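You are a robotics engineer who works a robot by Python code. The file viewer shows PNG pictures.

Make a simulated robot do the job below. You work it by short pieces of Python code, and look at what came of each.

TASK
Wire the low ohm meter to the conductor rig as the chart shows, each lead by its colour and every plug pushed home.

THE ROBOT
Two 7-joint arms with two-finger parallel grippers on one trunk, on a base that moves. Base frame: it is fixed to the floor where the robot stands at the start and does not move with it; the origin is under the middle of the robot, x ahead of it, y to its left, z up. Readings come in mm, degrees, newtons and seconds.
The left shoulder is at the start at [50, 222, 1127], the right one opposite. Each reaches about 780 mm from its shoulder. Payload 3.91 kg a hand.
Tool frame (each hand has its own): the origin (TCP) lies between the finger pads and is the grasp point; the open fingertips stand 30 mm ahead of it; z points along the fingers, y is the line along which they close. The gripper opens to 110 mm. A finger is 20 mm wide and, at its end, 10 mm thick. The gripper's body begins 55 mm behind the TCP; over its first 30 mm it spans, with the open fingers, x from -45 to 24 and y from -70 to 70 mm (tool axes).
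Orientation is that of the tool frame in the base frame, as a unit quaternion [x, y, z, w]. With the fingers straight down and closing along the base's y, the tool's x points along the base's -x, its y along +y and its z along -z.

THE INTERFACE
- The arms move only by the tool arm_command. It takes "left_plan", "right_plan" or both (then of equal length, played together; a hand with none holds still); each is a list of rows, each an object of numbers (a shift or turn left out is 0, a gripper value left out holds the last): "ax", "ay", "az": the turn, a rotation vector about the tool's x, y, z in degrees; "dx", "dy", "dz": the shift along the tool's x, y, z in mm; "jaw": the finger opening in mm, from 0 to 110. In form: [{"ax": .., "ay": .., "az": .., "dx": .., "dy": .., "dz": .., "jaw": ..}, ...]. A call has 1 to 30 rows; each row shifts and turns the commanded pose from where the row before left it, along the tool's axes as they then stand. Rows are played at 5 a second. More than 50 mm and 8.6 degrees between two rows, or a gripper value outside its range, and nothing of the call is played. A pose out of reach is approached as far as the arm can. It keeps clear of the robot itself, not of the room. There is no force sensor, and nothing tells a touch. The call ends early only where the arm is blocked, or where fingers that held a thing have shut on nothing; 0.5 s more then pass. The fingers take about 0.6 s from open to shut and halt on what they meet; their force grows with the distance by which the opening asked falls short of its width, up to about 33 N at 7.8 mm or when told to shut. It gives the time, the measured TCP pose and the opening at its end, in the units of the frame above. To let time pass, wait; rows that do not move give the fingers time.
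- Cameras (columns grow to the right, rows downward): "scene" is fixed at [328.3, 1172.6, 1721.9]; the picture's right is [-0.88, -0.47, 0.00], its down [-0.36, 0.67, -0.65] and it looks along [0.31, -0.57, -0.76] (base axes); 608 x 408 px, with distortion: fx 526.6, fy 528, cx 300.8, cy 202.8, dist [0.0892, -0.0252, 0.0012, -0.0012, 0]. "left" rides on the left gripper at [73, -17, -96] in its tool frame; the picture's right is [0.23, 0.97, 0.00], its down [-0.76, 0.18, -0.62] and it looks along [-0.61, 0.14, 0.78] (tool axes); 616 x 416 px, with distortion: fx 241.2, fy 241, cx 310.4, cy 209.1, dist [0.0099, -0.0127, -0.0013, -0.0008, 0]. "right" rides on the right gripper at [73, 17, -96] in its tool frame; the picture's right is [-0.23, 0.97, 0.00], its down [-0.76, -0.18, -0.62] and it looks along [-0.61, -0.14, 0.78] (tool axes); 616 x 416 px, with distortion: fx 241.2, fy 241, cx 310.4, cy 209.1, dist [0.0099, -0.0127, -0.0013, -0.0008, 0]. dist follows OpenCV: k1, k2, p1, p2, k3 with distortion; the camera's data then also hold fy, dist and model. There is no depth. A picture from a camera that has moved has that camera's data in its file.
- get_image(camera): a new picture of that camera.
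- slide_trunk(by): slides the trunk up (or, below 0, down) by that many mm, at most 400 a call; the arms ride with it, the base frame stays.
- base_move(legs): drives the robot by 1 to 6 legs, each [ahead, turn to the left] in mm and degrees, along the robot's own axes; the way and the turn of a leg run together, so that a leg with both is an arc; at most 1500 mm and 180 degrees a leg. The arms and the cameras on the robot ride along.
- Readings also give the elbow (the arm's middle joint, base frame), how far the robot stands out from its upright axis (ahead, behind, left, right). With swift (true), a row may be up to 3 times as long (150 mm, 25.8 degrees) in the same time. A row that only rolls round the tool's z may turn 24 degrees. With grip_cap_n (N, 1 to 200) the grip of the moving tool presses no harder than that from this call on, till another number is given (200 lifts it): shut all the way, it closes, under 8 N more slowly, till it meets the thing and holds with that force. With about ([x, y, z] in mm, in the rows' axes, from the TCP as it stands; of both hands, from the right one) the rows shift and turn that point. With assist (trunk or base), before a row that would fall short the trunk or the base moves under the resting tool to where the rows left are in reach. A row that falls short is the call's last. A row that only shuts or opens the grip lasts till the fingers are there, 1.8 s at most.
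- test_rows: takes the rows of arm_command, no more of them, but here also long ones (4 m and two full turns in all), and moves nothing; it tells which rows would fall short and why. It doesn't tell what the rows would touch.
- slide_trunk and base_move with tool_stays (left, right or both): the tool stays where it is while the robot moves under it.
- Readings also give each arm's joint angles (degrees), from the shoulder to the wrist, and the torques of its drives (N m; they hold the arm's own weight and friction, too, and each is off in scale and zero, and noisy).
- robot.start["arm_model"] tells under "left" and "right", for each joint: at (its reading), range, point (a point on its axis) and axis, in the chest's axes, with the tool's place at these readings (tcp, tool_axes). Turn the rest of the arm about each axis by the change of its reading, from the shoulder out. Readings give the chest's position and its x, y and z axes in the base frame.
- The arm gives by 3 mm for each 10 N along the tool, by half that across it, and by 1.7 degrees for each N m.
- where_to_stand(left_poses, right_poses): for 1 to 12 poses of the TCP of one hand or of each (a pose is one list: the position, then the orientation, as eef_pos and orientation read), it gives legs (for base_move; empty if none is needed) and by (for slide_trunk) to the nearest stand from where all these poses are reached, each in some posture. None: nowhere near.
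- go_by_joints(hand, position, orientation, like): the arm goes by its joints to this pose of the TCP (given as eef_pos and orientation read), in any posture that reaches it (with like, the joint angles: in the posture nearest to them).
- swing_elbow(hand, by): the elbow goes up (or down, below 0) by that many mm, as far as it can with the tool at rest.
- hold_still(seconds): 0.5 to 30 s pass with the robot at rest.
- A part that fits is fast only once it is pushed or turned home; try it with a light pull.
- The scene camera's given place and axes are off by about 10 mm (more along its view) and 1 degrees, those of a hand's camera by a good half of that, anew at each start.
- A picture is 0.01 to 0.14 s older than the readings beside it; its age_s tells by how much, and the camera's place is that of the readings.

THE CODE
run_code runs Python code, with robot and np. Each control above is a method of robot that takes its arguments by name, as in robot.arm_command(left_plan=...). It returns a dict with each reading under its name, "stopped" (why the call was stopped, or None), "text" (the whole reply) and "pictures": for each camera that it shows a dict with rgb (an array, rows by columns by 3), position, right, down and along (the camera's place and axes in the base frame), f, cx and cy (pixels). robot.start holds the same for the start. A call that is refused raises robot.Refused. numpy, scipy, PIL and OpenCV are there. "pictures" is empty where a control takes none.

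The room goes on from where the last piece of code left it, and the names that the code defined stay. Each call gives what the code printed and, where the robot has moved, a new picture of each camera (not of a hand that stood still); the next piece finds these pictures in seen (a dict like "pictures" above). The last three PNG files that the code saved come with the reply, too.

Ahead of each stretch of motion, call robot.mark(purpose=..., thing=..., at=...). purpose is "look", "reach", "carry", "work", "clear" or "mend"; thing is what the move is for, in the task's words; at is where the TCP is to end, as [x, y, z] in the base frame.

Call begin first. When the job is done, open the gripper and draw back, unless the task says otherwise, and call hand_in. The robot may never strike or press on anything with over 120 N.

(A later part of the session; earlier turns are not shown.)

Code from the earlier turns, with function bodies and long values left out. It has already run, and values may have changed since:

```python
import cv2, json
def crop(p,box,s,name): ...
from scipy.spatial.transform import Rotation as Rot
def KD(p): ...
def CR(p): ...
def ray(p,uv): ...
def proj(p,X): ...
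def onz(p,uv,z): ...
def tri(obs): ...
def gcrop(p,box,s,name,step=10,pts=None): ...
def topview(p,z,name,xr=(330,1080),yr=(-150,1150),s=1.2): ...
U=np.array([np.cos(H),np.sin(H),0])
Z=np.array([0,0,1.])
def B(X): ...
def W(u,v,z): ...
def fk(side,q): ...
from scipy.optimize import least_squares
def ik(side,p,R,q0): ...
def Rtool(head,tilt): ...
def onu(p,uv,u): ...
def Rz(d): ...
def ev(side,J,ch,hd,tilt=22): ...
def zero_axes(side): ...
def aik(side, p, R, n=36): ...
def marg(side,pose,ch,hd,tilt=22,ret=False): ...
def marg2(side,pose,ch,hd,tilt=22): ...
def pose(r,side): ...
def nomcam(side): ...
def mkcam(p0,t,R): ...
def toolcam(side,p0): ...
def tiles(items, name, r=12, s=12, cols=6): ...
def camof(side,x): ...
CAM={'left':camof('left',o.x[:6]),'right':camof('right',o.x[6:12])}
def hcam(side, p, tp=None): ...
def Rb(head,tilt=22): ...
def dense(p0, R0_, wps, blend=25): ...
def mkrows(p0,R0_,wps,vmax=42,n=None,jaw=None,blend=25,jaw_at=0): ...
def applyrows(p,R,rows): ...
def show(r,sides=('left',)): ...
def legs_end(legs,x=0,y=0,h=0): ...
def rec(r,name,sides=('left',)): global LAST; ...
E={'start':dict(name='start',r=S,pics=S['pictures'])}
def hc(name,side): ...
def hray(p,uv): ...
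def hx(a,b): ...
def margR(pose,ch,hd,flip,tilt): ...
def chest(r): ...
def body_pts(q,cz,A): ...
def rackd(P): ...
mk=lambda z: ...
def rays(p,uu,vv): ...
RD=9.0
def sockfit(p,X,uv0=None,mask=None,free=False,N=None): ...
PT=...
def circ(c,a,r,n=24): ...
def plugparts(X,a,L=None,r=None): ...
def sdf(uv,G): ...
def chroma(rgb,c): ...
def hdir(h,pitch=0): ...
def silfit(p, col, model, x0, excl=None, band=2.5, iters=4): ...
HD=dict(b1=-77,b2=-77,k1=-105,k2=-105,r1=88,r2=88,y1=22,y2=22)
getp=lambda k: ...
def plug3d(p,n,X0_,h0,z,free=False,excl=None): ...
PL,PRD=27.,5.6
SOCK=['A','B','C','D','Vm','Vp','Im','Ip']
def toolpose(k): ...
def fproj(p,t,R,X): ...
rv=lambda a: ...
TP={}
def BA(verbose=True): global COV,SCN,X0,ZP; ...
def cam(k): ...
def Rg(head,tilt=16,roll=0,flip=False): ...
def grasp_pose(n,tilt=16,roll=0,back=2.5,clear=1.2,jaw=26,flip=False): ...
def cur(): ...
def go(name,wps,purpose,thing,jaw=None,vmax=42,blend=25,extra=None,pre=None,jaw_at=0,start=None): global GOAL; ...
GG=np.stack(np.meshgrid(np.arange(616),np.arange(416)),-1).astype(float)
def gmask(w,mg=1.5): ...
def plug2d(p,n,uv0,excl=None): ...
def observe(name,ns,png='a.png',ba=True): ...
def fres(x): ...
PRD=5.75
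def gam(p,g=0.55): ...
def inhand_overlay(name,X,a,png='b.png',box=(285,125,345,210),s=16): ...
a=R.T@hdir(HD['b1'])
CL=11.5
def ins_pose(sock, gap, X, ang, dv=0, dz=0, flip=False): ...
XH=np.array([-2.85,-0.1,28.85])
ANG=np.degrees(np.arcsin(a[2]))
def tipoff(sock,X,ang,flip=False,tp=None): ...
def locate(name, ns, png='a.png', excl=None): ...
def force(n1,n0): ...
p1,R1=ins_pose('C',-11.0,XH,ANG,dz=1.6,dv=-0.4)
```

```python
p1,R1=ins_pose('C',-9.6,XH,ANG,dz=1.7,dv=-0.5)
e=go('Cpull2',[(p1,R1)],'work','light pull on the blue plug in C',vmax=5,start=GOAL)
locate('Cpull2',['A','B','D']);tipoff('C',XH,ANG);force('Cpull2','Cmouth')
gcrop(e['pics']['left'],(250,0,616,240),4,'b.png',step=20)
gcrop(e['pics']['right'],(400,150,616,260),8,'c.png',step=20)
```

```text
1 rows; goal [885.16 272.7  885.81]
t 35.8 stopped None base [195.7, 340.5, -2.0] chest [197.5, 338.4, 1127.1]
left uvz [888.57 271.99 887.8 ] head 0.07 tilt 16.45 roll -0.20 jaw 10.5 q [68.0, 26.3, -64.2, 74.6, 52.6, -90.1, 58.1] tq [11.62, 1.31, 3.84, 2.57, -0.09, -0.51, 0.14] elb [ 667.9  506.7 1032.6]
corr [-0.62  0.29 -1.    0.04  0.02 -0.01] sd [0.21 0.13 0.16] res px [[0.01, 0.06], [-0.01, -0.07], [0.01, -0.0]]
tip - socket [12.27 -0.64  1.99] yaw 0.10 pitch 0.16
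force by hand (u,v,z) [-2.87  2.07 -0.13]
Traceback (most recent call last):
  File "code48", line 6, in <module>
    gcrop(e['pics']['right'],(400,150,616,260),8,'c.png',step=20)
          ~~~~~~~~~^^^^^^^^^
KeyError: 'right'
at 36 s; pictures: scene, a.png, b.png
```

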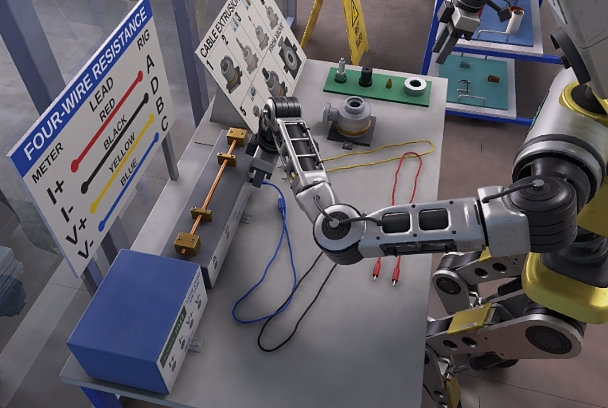

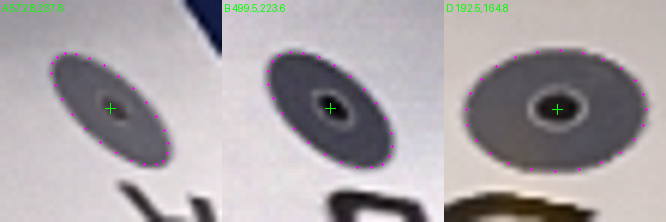

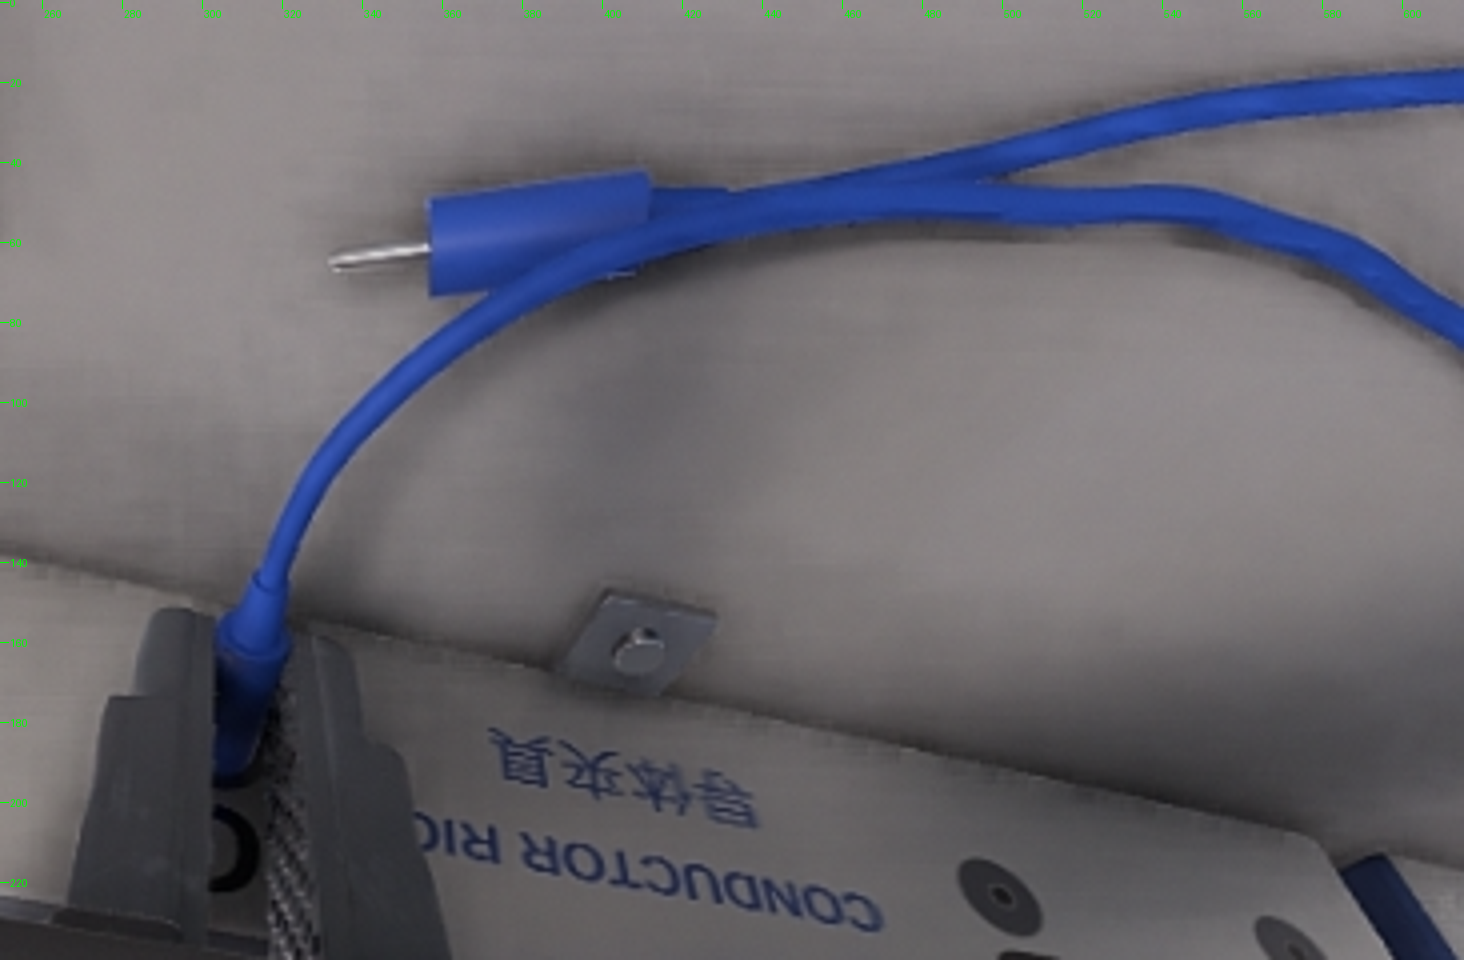

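```python
rr_=robot.get_image(camera='right');E['Cpull2']['pics']['right']=rr_['pictures']['right']
gcrop(E['Cpull2']['pics']['scene'],(245,165,315,255),12,'a.png')
gcrop(rr_['pictures']['right'],(450,170,570,250),12,'c.png')
```

```text
at 36 s; pictures: a.png, c.png
```

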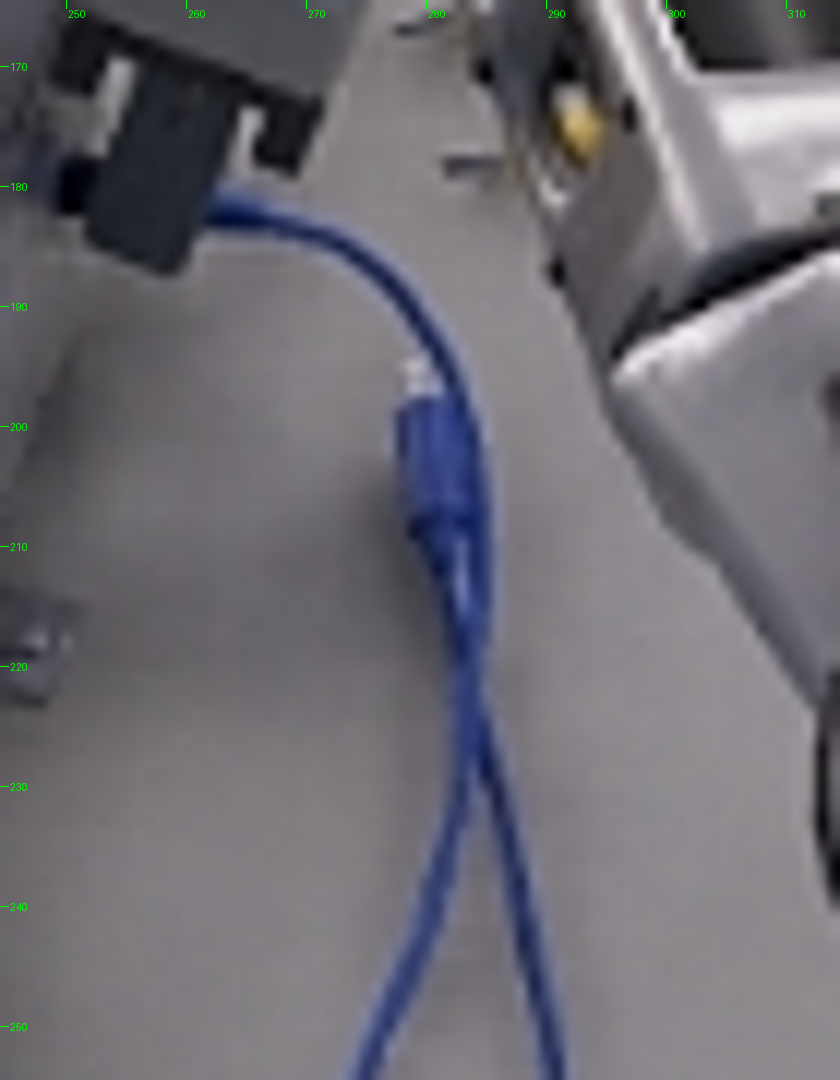

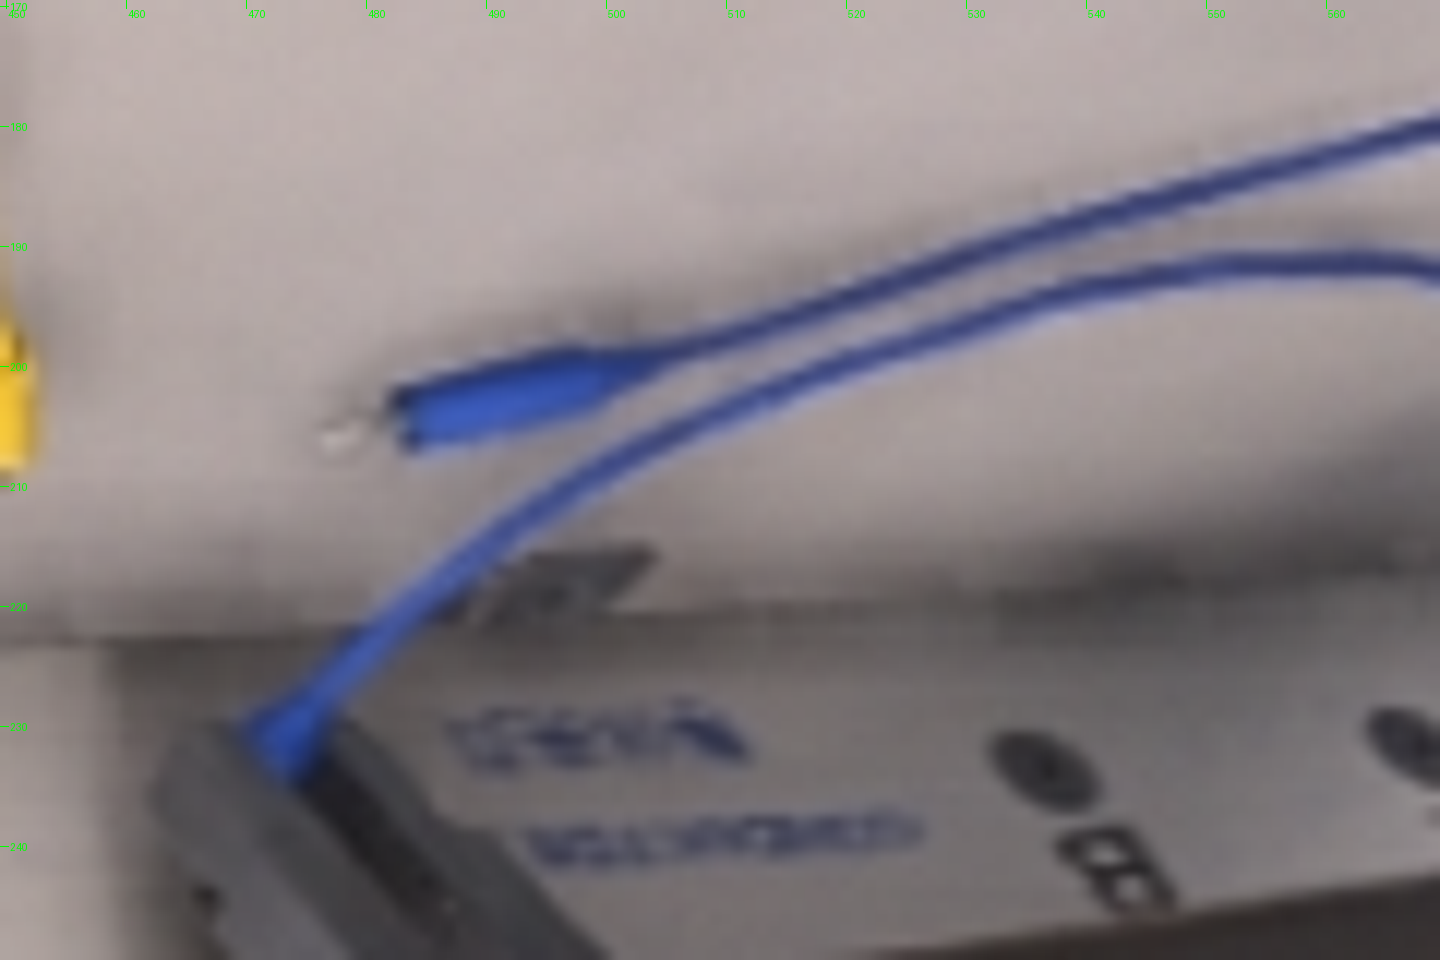

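```python
pl_=cam(('Cpull2','left'));ps_=cam(('Cpull2','scene'));pr_=cam(('Cpull2','right'))
cs=np.array([(266,182.5),(272,184.5),(277,188.5),(281,194),(283.6,200),(284.6,207),(284.6,215),(283.8,223),(283,231),(280.5,240),(277,249)])
def curve3d(pa,ua,pb,cb):
    from scipy.interpolate import splprep,splev
    tck,_=splprep(cb.T,s=0,k=2);C=np.array(splev(np.linspace(0,1,400),tck)).T;out=[]
    for uv in ua:
        P=np.array([onz(pa,uv,z) for z in np.arange(815,865,.25)]);q=proj(pb,P);d=np.linalg.norm(q[:,None]-C,axis=2).min(1);out.append(P[d.argmin()])
    return np.array(out)
cb=curve3d(pl_,[(322,130),(332,113),(352,93),(375,75.5),(400,62),(430,54),(460,50),(500,50),(540,50),(580,61)],ps_,cs)
x,e_,ol=plug3d(pl_,'b2',onz(pl_,(383,58),824.3),-82,824.3);print(x,e_);PT['b2n']=np.r_[x[:2],824.3];HD['b2n']=x[2];print(B(PT['b2n']))
a2=hdir(x[2]);l2=np.cross(Z,a2)
for P in cb: d=P-PT['b2n'];print(B(P),'along %.1f left %.1f up %.1f'%(d@a2,d@l2,d[2]),proj(pr_,P))
print(B(onz(pl_,(331.5,65.5),824.3)),B(onz(pl_,(357,61.5),824.3)),B(onz(pl_,(411,55),824.3)))
```

```text
[731.06 504.01 -69.11] 20.516786651798153
[836.6  297.63 824.3 ]
[866.22 272.57 856.25] along 34.0 left 18.7 up 32.0 [[477.81 224.41]]
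[856.51 275.28 853.75] along 28.0 left 10.6 up 29.5 [[481.24 220.63]]
[845.43 282.22 850.5 ] along 17.5 left 2.8 up 26.2 [[487.05 215.94]]
[836.41 290.64 846.75] along 6.5 left -2.7 up 22.5 [[492.97 211.51]]
[829.35 300.4  843.  ] along -5.2 left -5.8 up 18.7 [[499.04 207.57]]
[823.85 313.27 839.75] along -19.2 left -6.3 up 15.5 [[506.33 204.22]]
[819.67 326.96 837.  ] along -33.4 left -5.4 up 12.7 [[513.75 201.45]]
[815.81 347.35 833.25] along -53.9 left -1.7 up 9.0 [[524.07 198.23]]
[812.01 370.92 826.75] along -77.2 left 3.2 up 2.5 [[535.   193.88]]
[809.47 390.46 831.75] along -96.4 left 7.7 up 7.5 [[547.05 194.58]]
[846.97 271.85 824.3 ] [841.53 284.75 824.3 ] [831.43 311.12 824.3 ]
at 36 s; pictures: none, as the robot has not moved
```

```python
ZPL=823.0;ZT=817.3
PT['b2n'][2]=ZPL
pg,Rq=grasp_pose('b2n',clear=1.3,jaw=22);print(B(pg))
pn,Rn=ins_pose('C',-12.0,XH,ANG,dz=1.9,dv=-0.55)
pre=mkrows(*GOAL,[(pn,Rn)],vmax=5)+[{'jaw':22}]
robot.mark(purpose='clear',thing='blue lead plug in C',at=(pn+Z*15).tolist())
r=robot.arm_command(left_plan=pre);rec(r,'Copen')
e=go('b2pre',[(pn+Z*18-U*6,Rn),(pg-l2*30+Z*44,Rg(-62)),(pg-l2*31+Z*32,Rq)],'reach','second blue lead plug',start=(pn,Rn),blend=12)
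gcrop(E['Copen']['pics']['left'],(260,120,360,220),10,'a.png')
```

```text
[832.76 307.69 850.19]
t 36.5 stopped None base [195.6, 340.5, -2.0] chest [195.6, 338.5, 1126.5]
left uvz [889.51 272.77 886.6 ] head 0.07 tilt 16.45 roll -0.20 jaw 21.6 q [68.0, 26.2, -64.2, 74.1, 52.5, -90.0, 57.8] tq [12.6, 0.89, 4.1, 2.08, -0.19, 0.18, -0.01] elb [ 670.11  509.52 1033.5 ]
12 rows; goal [803.8  296.64 882.19]
t 39.4 stopped None base [195.6, 340.5, -2.0] chest [195.7, 338.5, 1126.3]
left uvz [806.26 295.91 883.6 ] head -68.75 tilt 16.19 roll 0.35 jaw 21.6 q [63.9, 43.5, -65.6, 96.2, 72.9, -81.4, -4.2] tq [10.51, 1.63, 4.58, 2.25, -0.06, 0.17, 0.07] elb [ 645.92  594.27 1034.2 ]
at 39 s; pictures: scene, left, a.png
```

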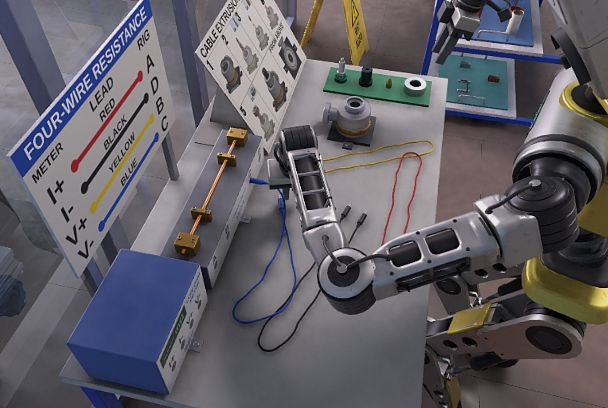

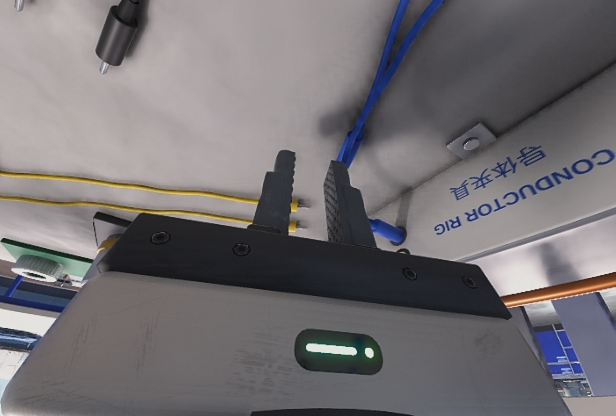

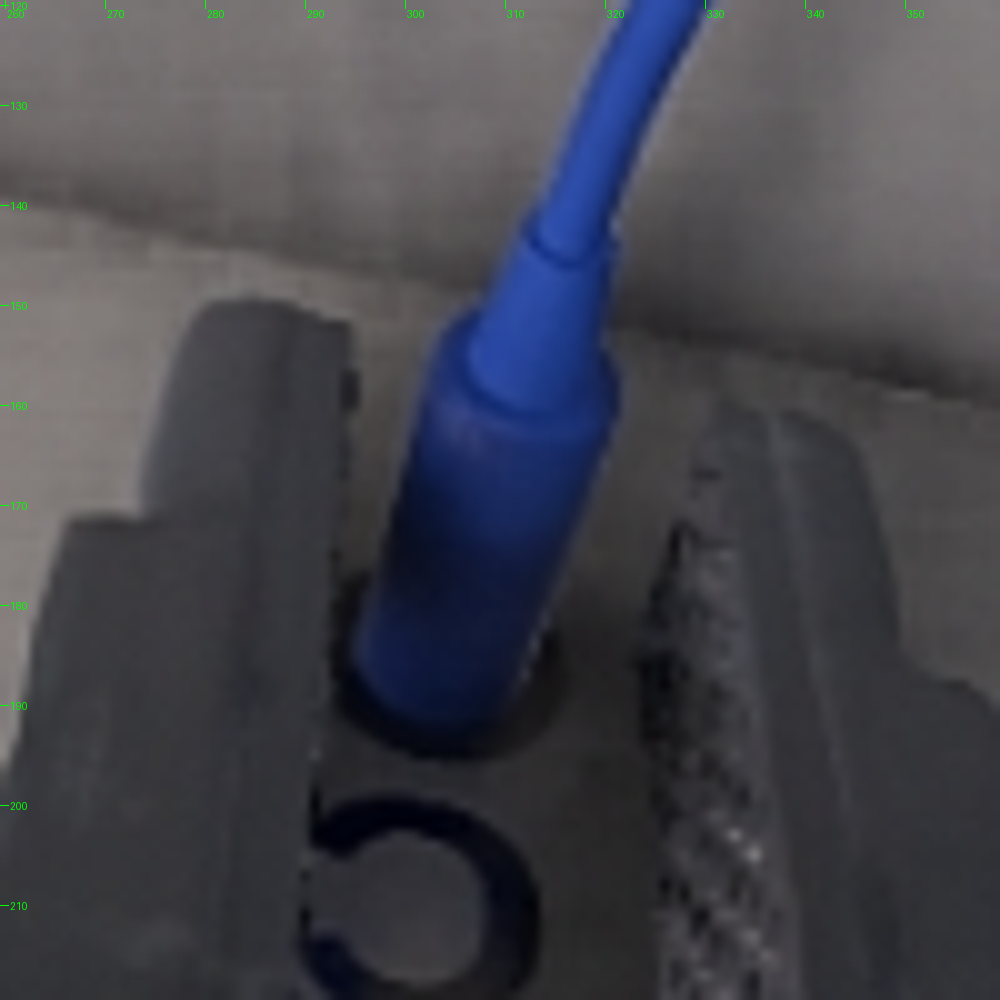

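```python
locate('b2pre',['k1'])
p=cam(('b2pre','left'))
gcrop(gam(p),(355,200,425,260),16,'b.png',pts=proj(p,np.r_[circ(PT['C'],U,PRD),circ(PT['C'],U,RD),circ(PT['C']-U*PL,U,PRD)]))
X2=PT['b2n']+[0,0,1.3]
gcrop(gam(p),(310,60,400,190),10,'c.png',pts=proj(p,np.r_[cb,circ(X2+a2*PL/2,a2,PRD,24),circ(X2-a2*PL/2,a2,PRD,24)]))
print(B(cur()[0]))
```

```text
corr [-1.59  1.76 -0.54  0.02 -0.   -0.03] sd [0.34 0.85 0.94] res px [[0.02, -0.15]]
[805.49 299.04 882.24]
at 39 s; pictures: a.png, b.png, c.png
```

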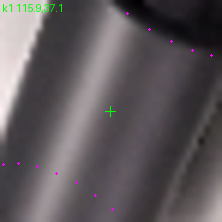

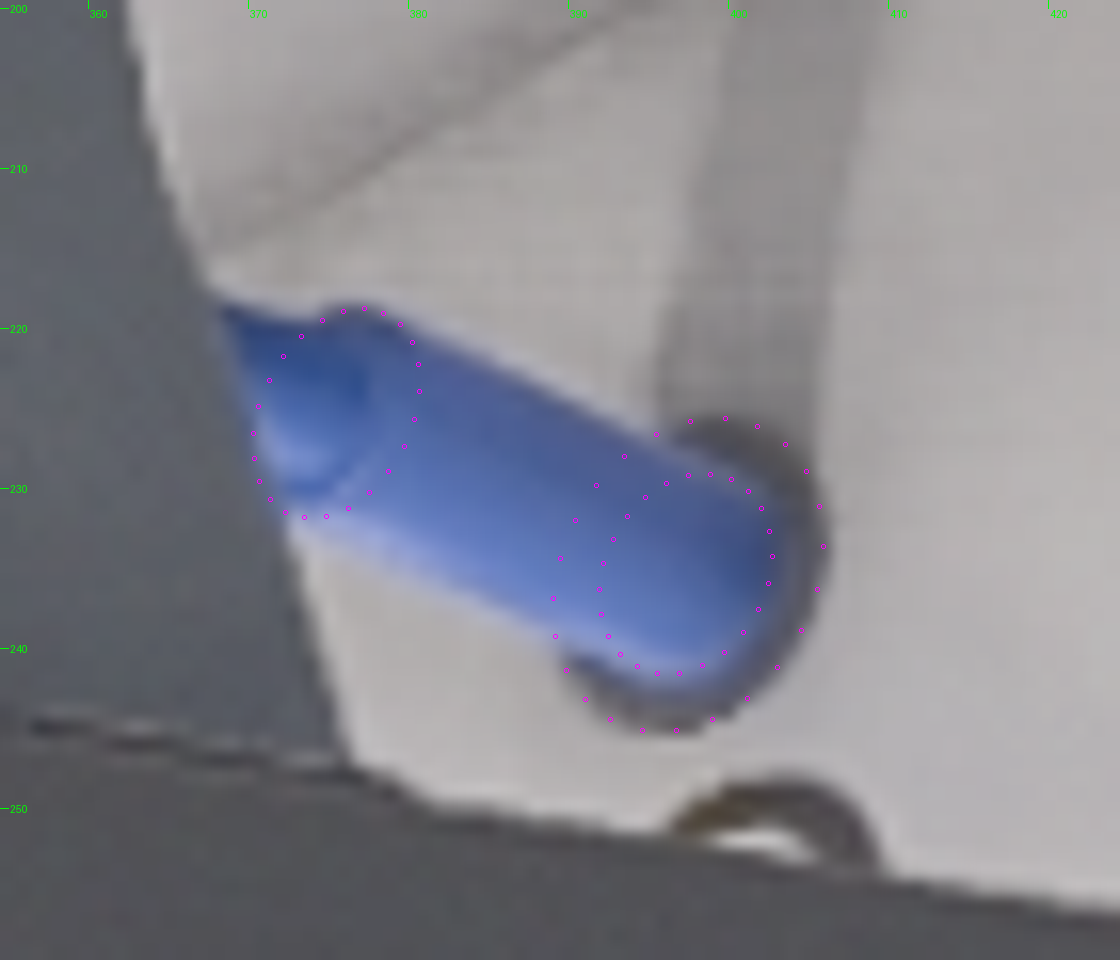

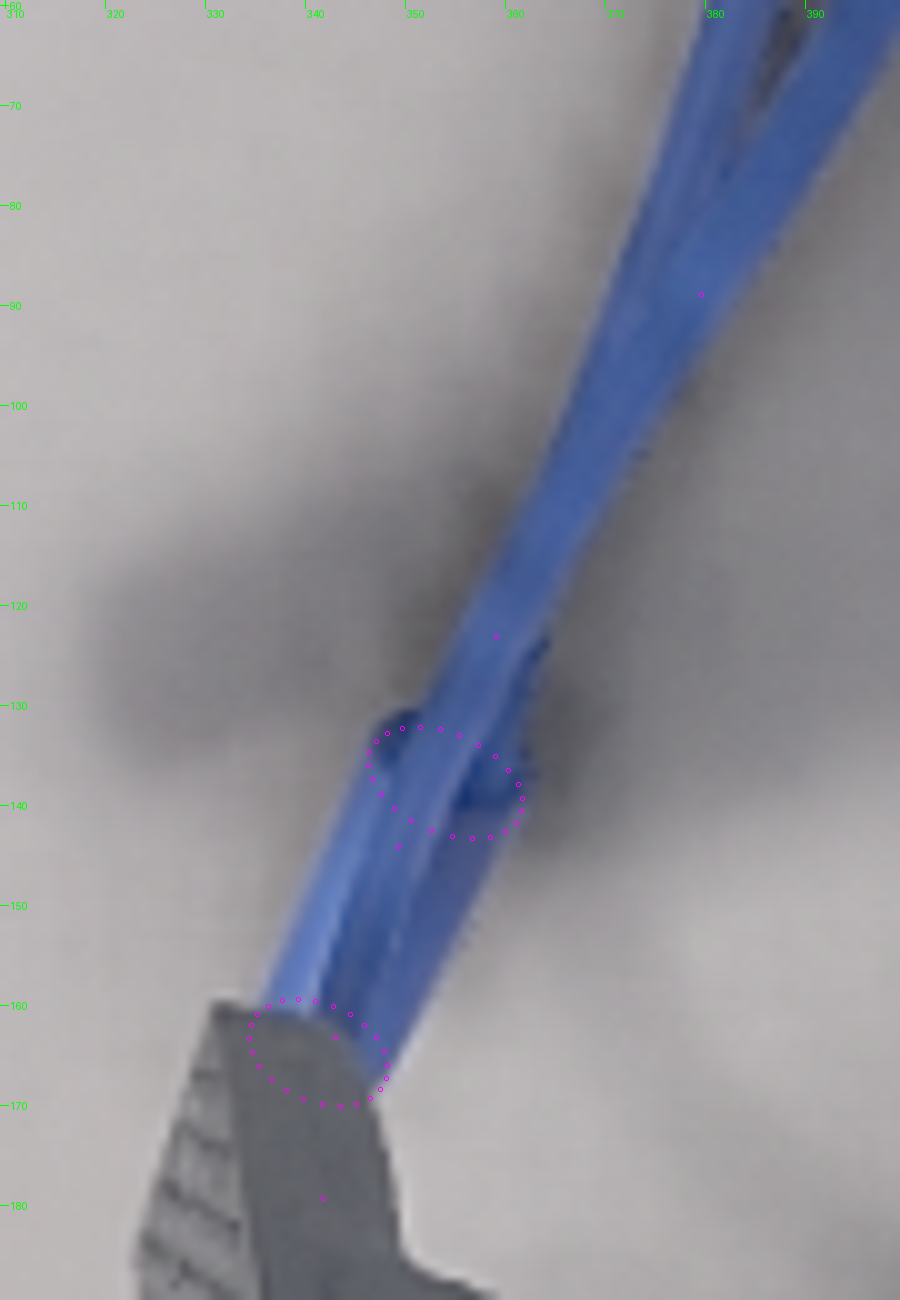

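```python
e=go('b2over',[(pg-l2*32+Z*22,Rq),(pg-l2*30+Z*12,Rq),(pg-l2*4+Z*12,Rq),(pg+Z*10,Rq)],'reach','second blue lead plug',vmax=12,blend=4)
locate('b2over',['k1'])
p=cam(('b2over','left'))
gcrop(gam(p),(270,70,400,220),9,'c.png',pts=proj(p,np.r_[circ(X2+a2*PL/2,a2,PRD,24),circ(X2-a2*PL/2,a2,PRD,24)]))
print(B(cur()[0]))
```

```text
7 rows; goal [832.76 307.69 860.19]
t 41.1 stopped None base [195.6, 340.5, -2.0] chest [195.4, 338.4, 1126.3]
left uvz [833.09 304.46 864.2 ] head -69.10 tilt 16.15 roll -0.28 jaw 21.6 q [63.0, 42.0, -65.5, 88.0, 73.3, -78.9, -11.2] tq [10.4, 0.73, 3.75, 1.76, -0.03, 0.27, 0.07] elb [ 646.96  588.51 1027.7 ]
corr [-1.97  1.76 -0.51  0.02 -0.01 -0.04] sd [0.49 1.   0.87] res px [[-0.0, -0.14]]
[832.01 307.62 862.58]
at 41 s; pictures: scene, left, a.png, c.png
```

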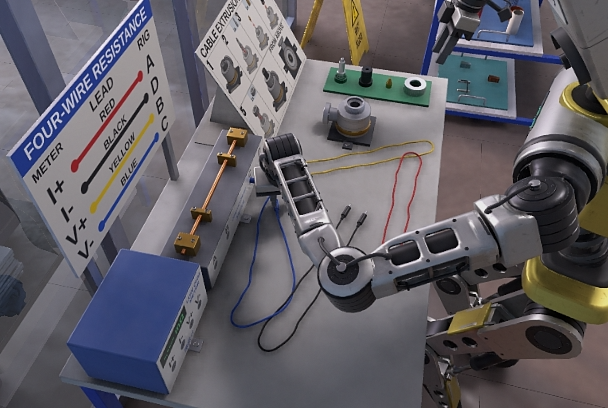

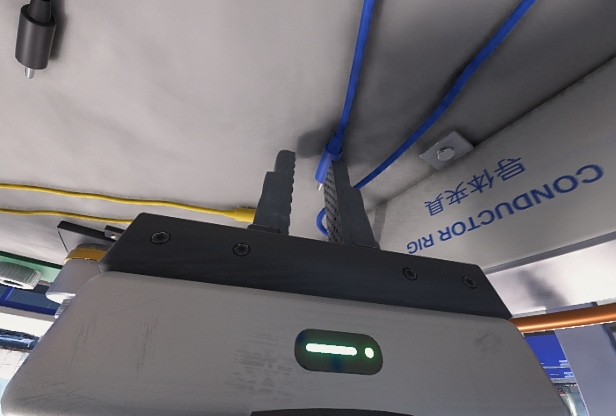

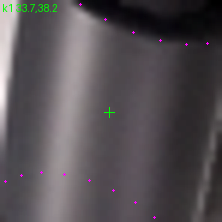

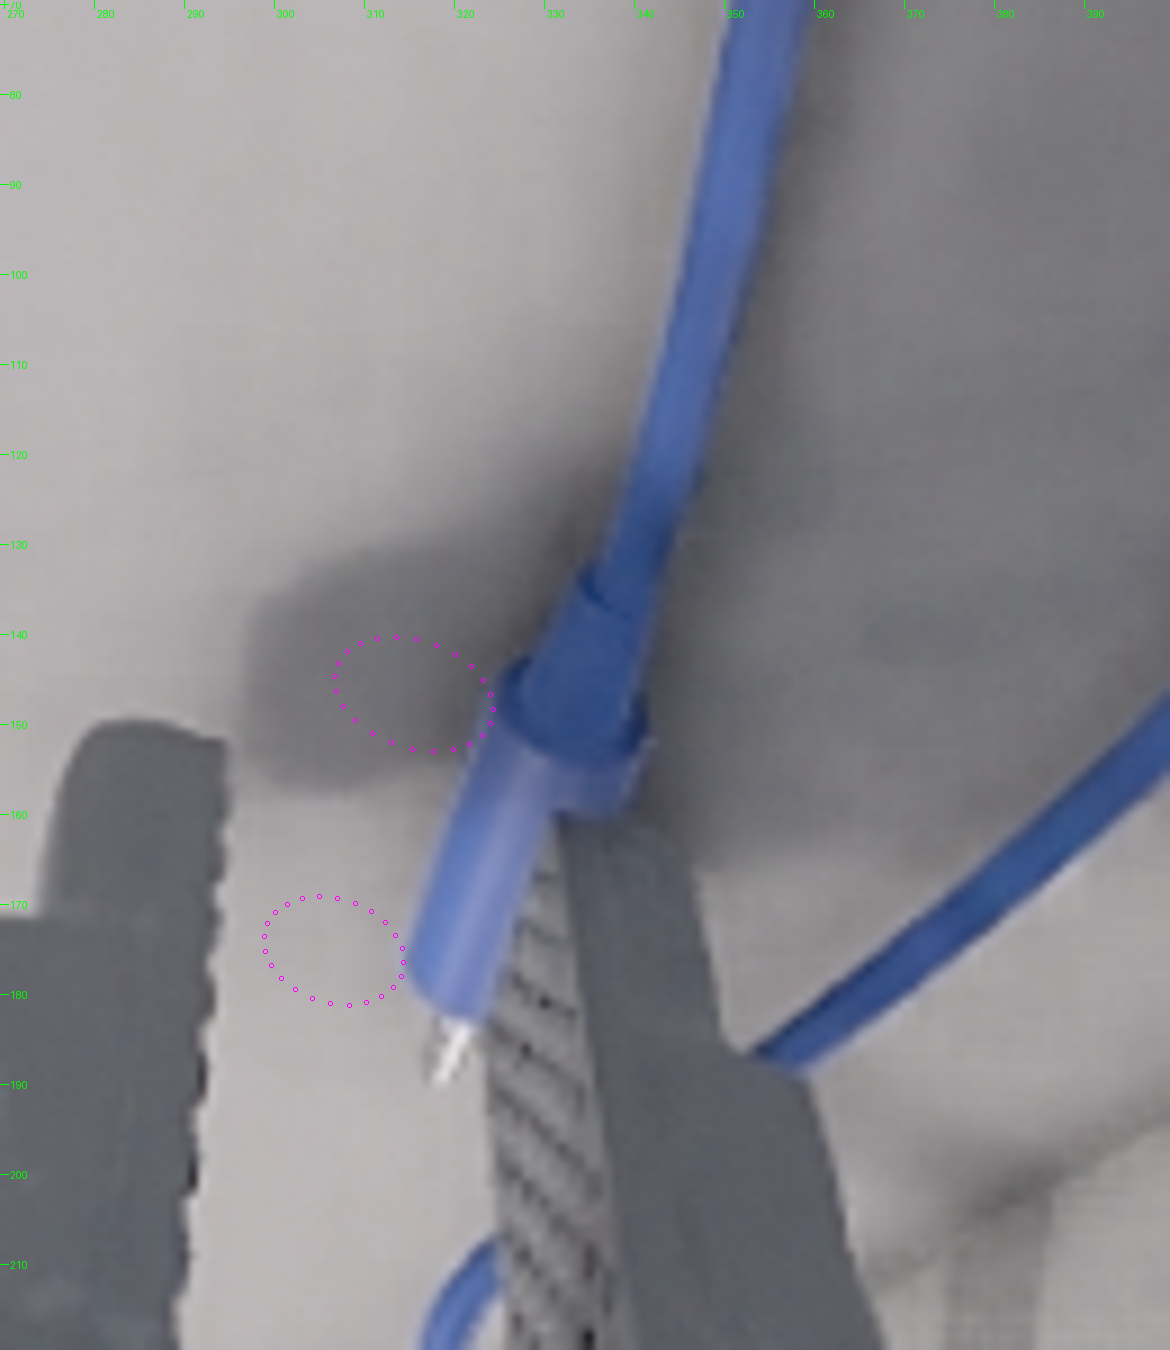

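```python
def refit(name,n,uv=None,png='c.png',excl=None):
    p=cam((name,'left'));m=gmask(E[name]['r']['left_gripper_width'])
    if excl is not None:m&=excl
    x,e_,ol=plug3d(p,n,PT[n] if uv is None else onz(p,uv,ZPL),HD[n],ZPL,excl=m)
    new=np.r_[x[:2],ZPL];print(n,B(new),'moved',B(new-PT[n]),'head',round(x[2],1),'rms',round(e_,1));PT[n]=new;HD[n]=x[2]
    c=proj(p,new)[0].round().astype(int);gcrop(gam(p),(c[0]-45,c[1]-45,c[0]+45,c[1]+45),8,png,pts=ol)
    pp,R=cur();print('plug in tool',R.T@(new-pp),'tcp',B(pp))
refit('b2over','b2n',(327,163))
pg,Rq=grasp_pose('b2n',clear=1.3,jaw=22);print(B(pg))
```

```text
b2n [847.39 301.44 823.  ] moved [10.79  3.81  0.  ] head -69.1 rms 7.0
plug in tool [ 0.18 12.28 41.11] tcp [832.01 307.62 862.58]
[843.55 311.5  850.19]
at 41 s; pictures: c.png
```

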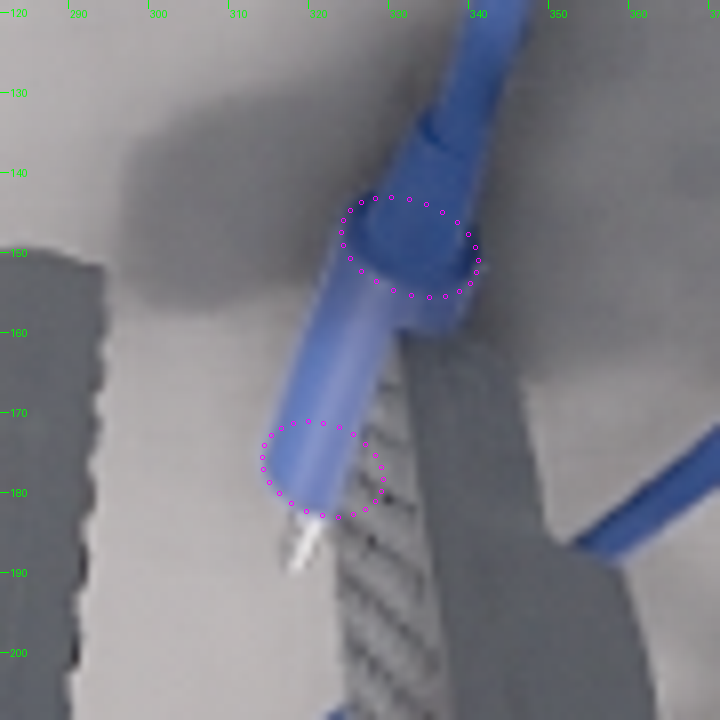

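```python
ZPL=824.3;ZT=818.9
refit('b2over','b2n')
pg,Rq=grasp_pose('b2n',clear=1.3,jaw=22);print(B(pg))
p0=GOAL[0]
e=go('b2low',[(np.r_[p0[:2],865.5]+l2*1,Rq),(np.r_[pg[:2],865.5]-l2*1,Rq),(pg+Z*3,Rq)],'reach','second blue lead plug',vmax=7,blend=2,start=GOAL)
locate('b2low',['k1']);refit('b2low','b2n')
```

```text
b2n [846.66 302.58 824.3 ] moved [-0.73  1.15  1.3 ] head -69.0 rms 7.1
plug in tool [ 1.09 12.   39.5 ] tcp [832.01 307.62 862.58]
[842.81 312.64 851.79]
6 rows; goal [842.81 312.64 854.79]
t 42.6 stopped None base [195.6, 340.5, -2.0] chest [195.6, 338.4, 1126.3]
left uvz [841.8 310.3 854.4] head -69.09 tilt 15.99 roll -0.23 jaw 21.6 q [62.5, 41.6, -65.4, 85.3, 73.3, -78.1, -13.5] tq [11.18, 1.94, 4.39, 2.33, -0.11, 0.25, 0.09] elb [ 646.83  589.16 1026.1 ]
corr [ -0.26 -20.39   2.75  -0.03   0.06   0.05] sd [0.92 1.67 1.62] res px [[-0.14, 0.18]]
b2n [854.67 274.76 824.3 ] moved [  8.01 -27.83   0.  ] head -64.9 rms 5.6
plug in tool [-12.18  11.22  37.42] tcp [836.45 291.32 856.98]
at 43 s; pictures: scene, left, a.png, c.png
```

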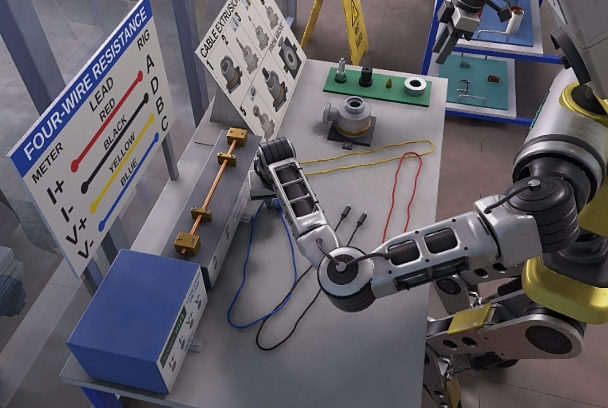

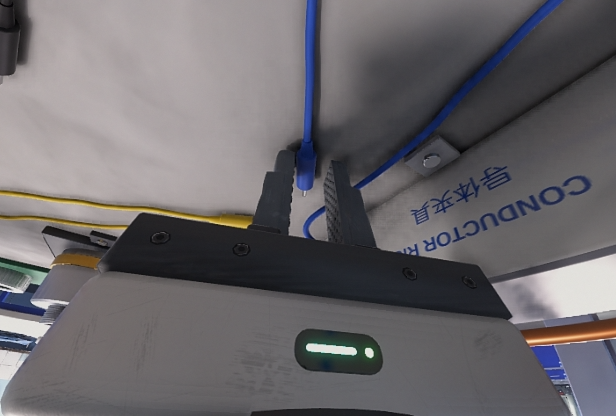

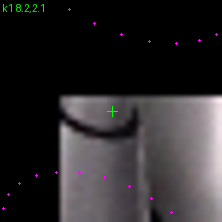

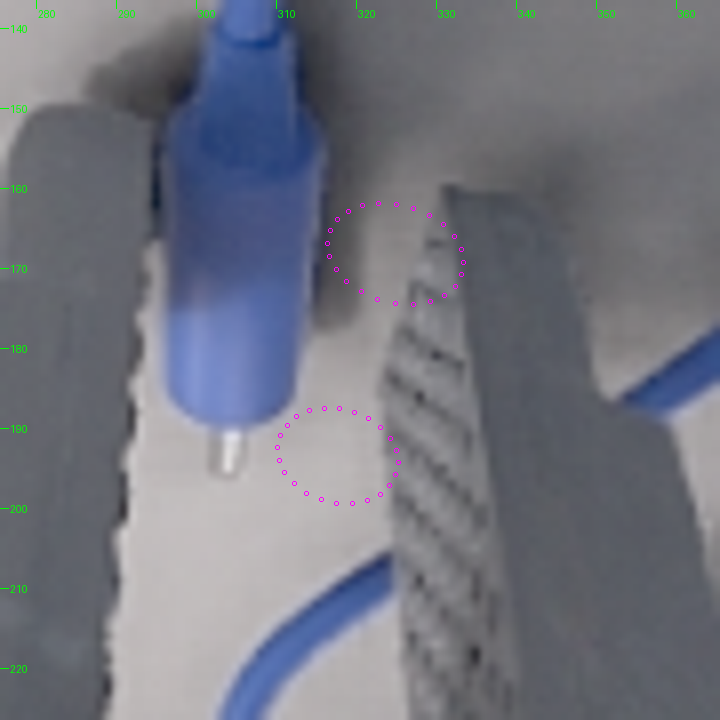

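```python
TP.pop(('b2low','left'));p,R=toolpose(('b2low','left'));print(B(p))
for n in ('b2pre','b2over','b2low','b1grip','b1pre','Cpre','Cmouth','Copen'):
    pa=pose(E[n]['r'],'left')[0];pm=toolpose((n,'left'))[0];q=np.array(E[n]['r']['left_joint angles']);r=E[n]['r']
    print(n,B(pa),B(2*pm-pa),B(np.array(r['chest position'])+chest(r)[1]@fk('left',q)[0]),B(TP[(n,'left')][0]) if (n,'left') in TP else '',B(E[n]['goal'][0]) if 'goal' in E[n] else '')
HD['b2n']=-61;refit('b2low','b2n',(305,167))
```

```text
[841.97 310.95 854.23]
b2pre [806.26 295.91 883.6 ] [806.89 297.95 881.95] [805.5  296.47 881.64] [805.49 299.04 882.24] [803.8  296.64 882.19]
b2over [833.09 304.46 864.2 ] [833.83 306.36 861.98] [833.24 305.7  861.96] [832.01 307.62 862.58] [832.76 307.69 860.19]
b2low [841.8 310.3 854.4] [842.15 311.61 854.05] [841.95 310.96 853.46]  [842.81 312.64 854.79]
b1grip [873.97 318.35 853.9 ] [874.53 318.05 851.07] [874.04 319.63 852.19] [875.24 319.71 851.41] [874.5  319.19 851.75]
b1pre [874.78 318.65 879.  ] [875.4  320.36 878.14] [874.53 318.29 881.06] [875.81 320.26 878.72] [875.26 319.87 878.95]
Cpre [865.86 271.45 886.8 ] [867.23 272.75 884.34] [866.26 272.25 885.07] [865.66 271.02 884.79] [866.67 272.34 884.2 ]
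Cmouth [875.14 273.62 884.3 ] [875.3  274.29 883.62] [873.97 274.3  884.71] [873.2  273.04 884.46] [873.61 272.88 884.28]
Copen [889.51 272.77 886.6 ] [889.49 273.96 884.65] [888.74 273.47 885.61]  
b2n [843.86 299.28 824.3 ] moved [-10.82  24.52   0.  ] head -60.7 rms 11.0
plug in tool [-2.89 -2.32 31.97] tcp [841.97 310.95 854.23]
at 43 s; pictures: c.png
```

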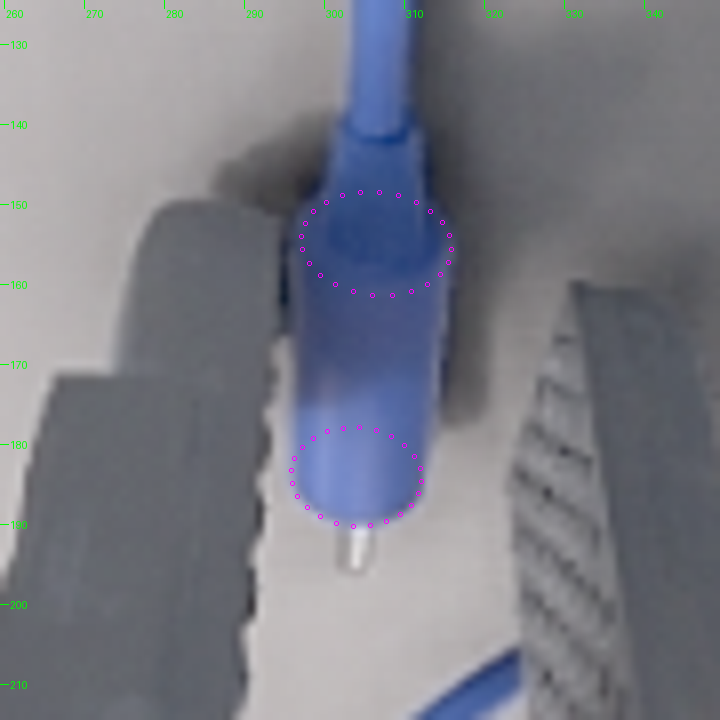

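```python
def toolpose(k):
    e=E[k[0]];r=e['r'];p1,R1=pose(r,k[1]);p=e['pics'][k[1]];t0,Rn=nomcam(k[1]);R2=CR(p)@Rn.T;p2=p['position']-R2@t0
    A=chest(r)[1];p3,R3,_=fk(k[1],np.array(r[k[1]+'_joint angles']));p3=np.array(r['chest position'])+A@p3
    return (p1+p2)*.375+p3*.25,Rot.from_matrix([R1,R2]).mean().as_matrix()
refit('b2low','b2n',(305,167))
pg,Rq=grasp_pose('b2n',clear=1.3,jaw=22);print(B(pg))
e=go('b2grip',[(pg,Rq)],'reach','second blue lead plug',vmax=30,extra=[{},{'jaw':0}])
print(B(cur()[0]))
def handfit(name,col,zrel,flip=False,png='b.png',x0=None,ang0=16):
    # plug in tool frame; its distance from the TCP across the axis (zrel) is given
    p=E[name]['pics']['left'];tc=toolcam('left',p);w=E[name]['r']['left_gripper_width'];sg=1 if flip else -1
    m=sdf(proj(tc,[[x*hx_,-(w/2+y),z] for x in(-1,1) for y,z,hx_ in((0,30,9.5),(12,30,9.5),(17,-55,12),(0,-55,11.5))]),GG)>1.0
    a_=p['rgb'].astype(float);q=dict(tc);q['rgb']=a_ if col=='k' else a_/(a_.sum(2,keepdims=True)+25)*300
    def un(x):
        t=np.radians(ang0);a0=np.array([sg*np.cos(t),0,np.sin(t)]);dn=np.array([-sg*np.sin(t),0,np.cos(t)]);t=np.radians(x[2])
        return a0*x[0]+dn*zrel+[0,x[1],0],np.array([sg*np.cos(t),0,np.sin(t)])
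    def model(x):
        X,a=un(x);return [proj(tc,v) for v in (plugparts(X,a)[0],np.r_[circ(X-a*PL/2,a,4.1),circ(X-a*(PL/2+CL),a,2.6)])]
    x,e_=silfit(q,col,model,x0 or [10.8,0,ang0],excl=m);X,a=un(x);print('in hand',x,X,round(e_,1));inhand_overlay(name,X,a,png,**({'box':(285,105,345,190)} if flip else {}),s=12);return X,x[2]
for n in ('b1grip','Cpre','Cmouth','Cpush2','Cpull2'): handfit(n,'b',28.9)
handfit('b2grip','b',28.3)
```

```text
b2n [843.74 299.48 824.3 ] moved [-0.12  0.2   0.  ] head -60.7 rms 11.0
plug in tool [-2.72 -2.35 31.72] tcp [841.97 310.96 854.04]
[838.46 308.87 851.79]
4 rows; goal [838.46 308.87 851.79]
t 44.0 stopped None base [195.6, 340.5, -2.0] chest [195.7, 338.5, 1126.3]
left uvz [841.2  308.08 853.1 ] head -60.63 tilt 16.10 roll 0.29 jaw 10.7 q [61.7, 41.8, -65.4, 88.1, 69.5, -77.7, -2.5] tq [11.28, 1.37, 4.29, 2.11, 0.02, 0.24, 0.01] elb [ 646.45  588.13 1022.6 ]
[840.24 308.68 852.55]
in hand [12.55  0.21 15.16] [-4.1   0.21 31.24] 9.9
in hand [12.55  0.21 16.7 ] [-4.1   0.21 31.24] 10.6
in hand [12.5   0.2  16.83] [-4.05  0.2  31.23] 10.5
in hand [12.05  0.11 18.46] [-3.62  0.11 31.1 ] 12.2
in hand [12.54  0.19 16.37] [-4.09  0.19 31.24] 13.6
in hand [10.54 -0.01 14.67] [-2.33 -0.01 30.11] 11.8
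at 44 s; pictures: scene, left, c.png, b.png
```

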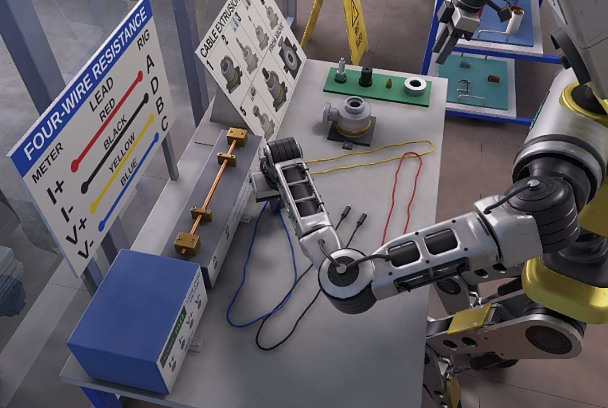

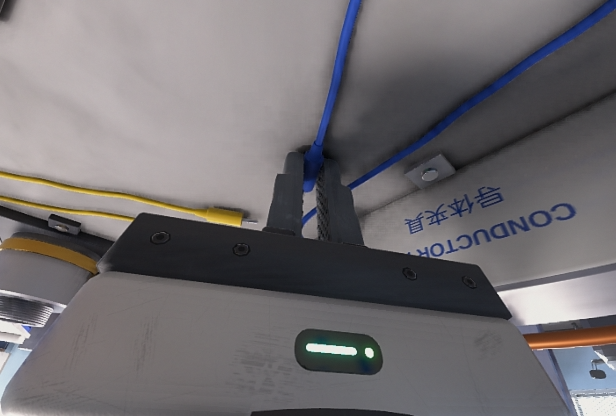

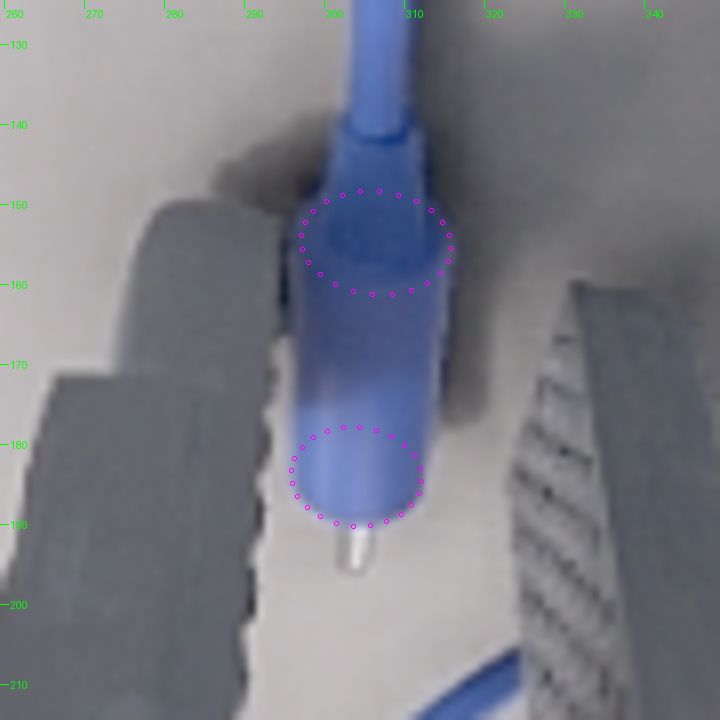

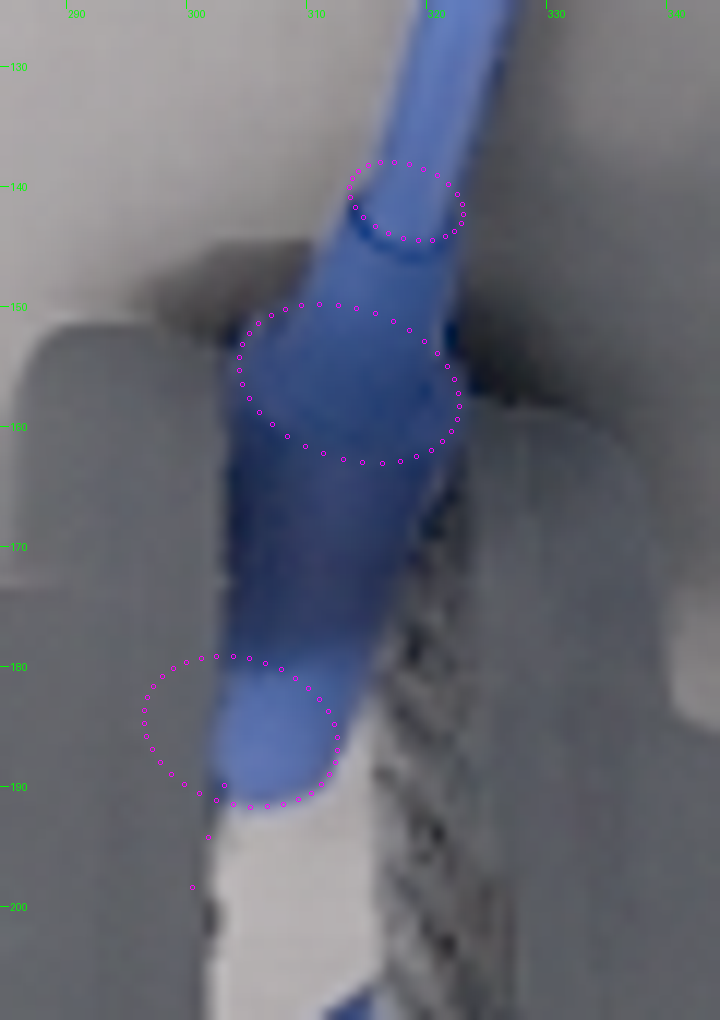

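```python
XH,_=handfit('b2grip','b',28.6);ANG=16.1
p0,R0_=cur();p1,R1=ins_pose('Vm',7,XH,ANG)
e=go('Vmpre',[(p0+Z*45-U*12,Rg(-55)),(W(815,400,915),Rg(-15)),(W(840,575,897),Rg(0)),(p1-U*8,R1),(p1,R1)],'carry','blue lead plug to meter socket V-',vmax=36,blend=25)
XH,an=handfit('Vmpre','b',28.6)
```

```text
in hand [10.84  0.04 14.4 ] [-2.54  0.04 30.48] 11.7
16 rows; goal [867.8  598.94 885.57]
t 47.6 stopped None base [195.6, 340.5, -2.0] chest [196.0, 338.7, 1126.1]
left uvz [866.92 598.41 885.7 ] head -0.03 tilt 15.88 roll 0.00 jaw 10.6 q [53.2, 74.3, -55.1, 88.6, 72.8, -75.1, 29.7] tq [8.03, 4.57, 4.58, 1.28, -0.2, 0.13, 0.05] elb [ 555.75  719.48 1075.8 ]
in hand [10.78  0.16 16.17] [-2.48  0.16 30.46] 10.5
at 48 s; pictures: scene, left, b.png
```

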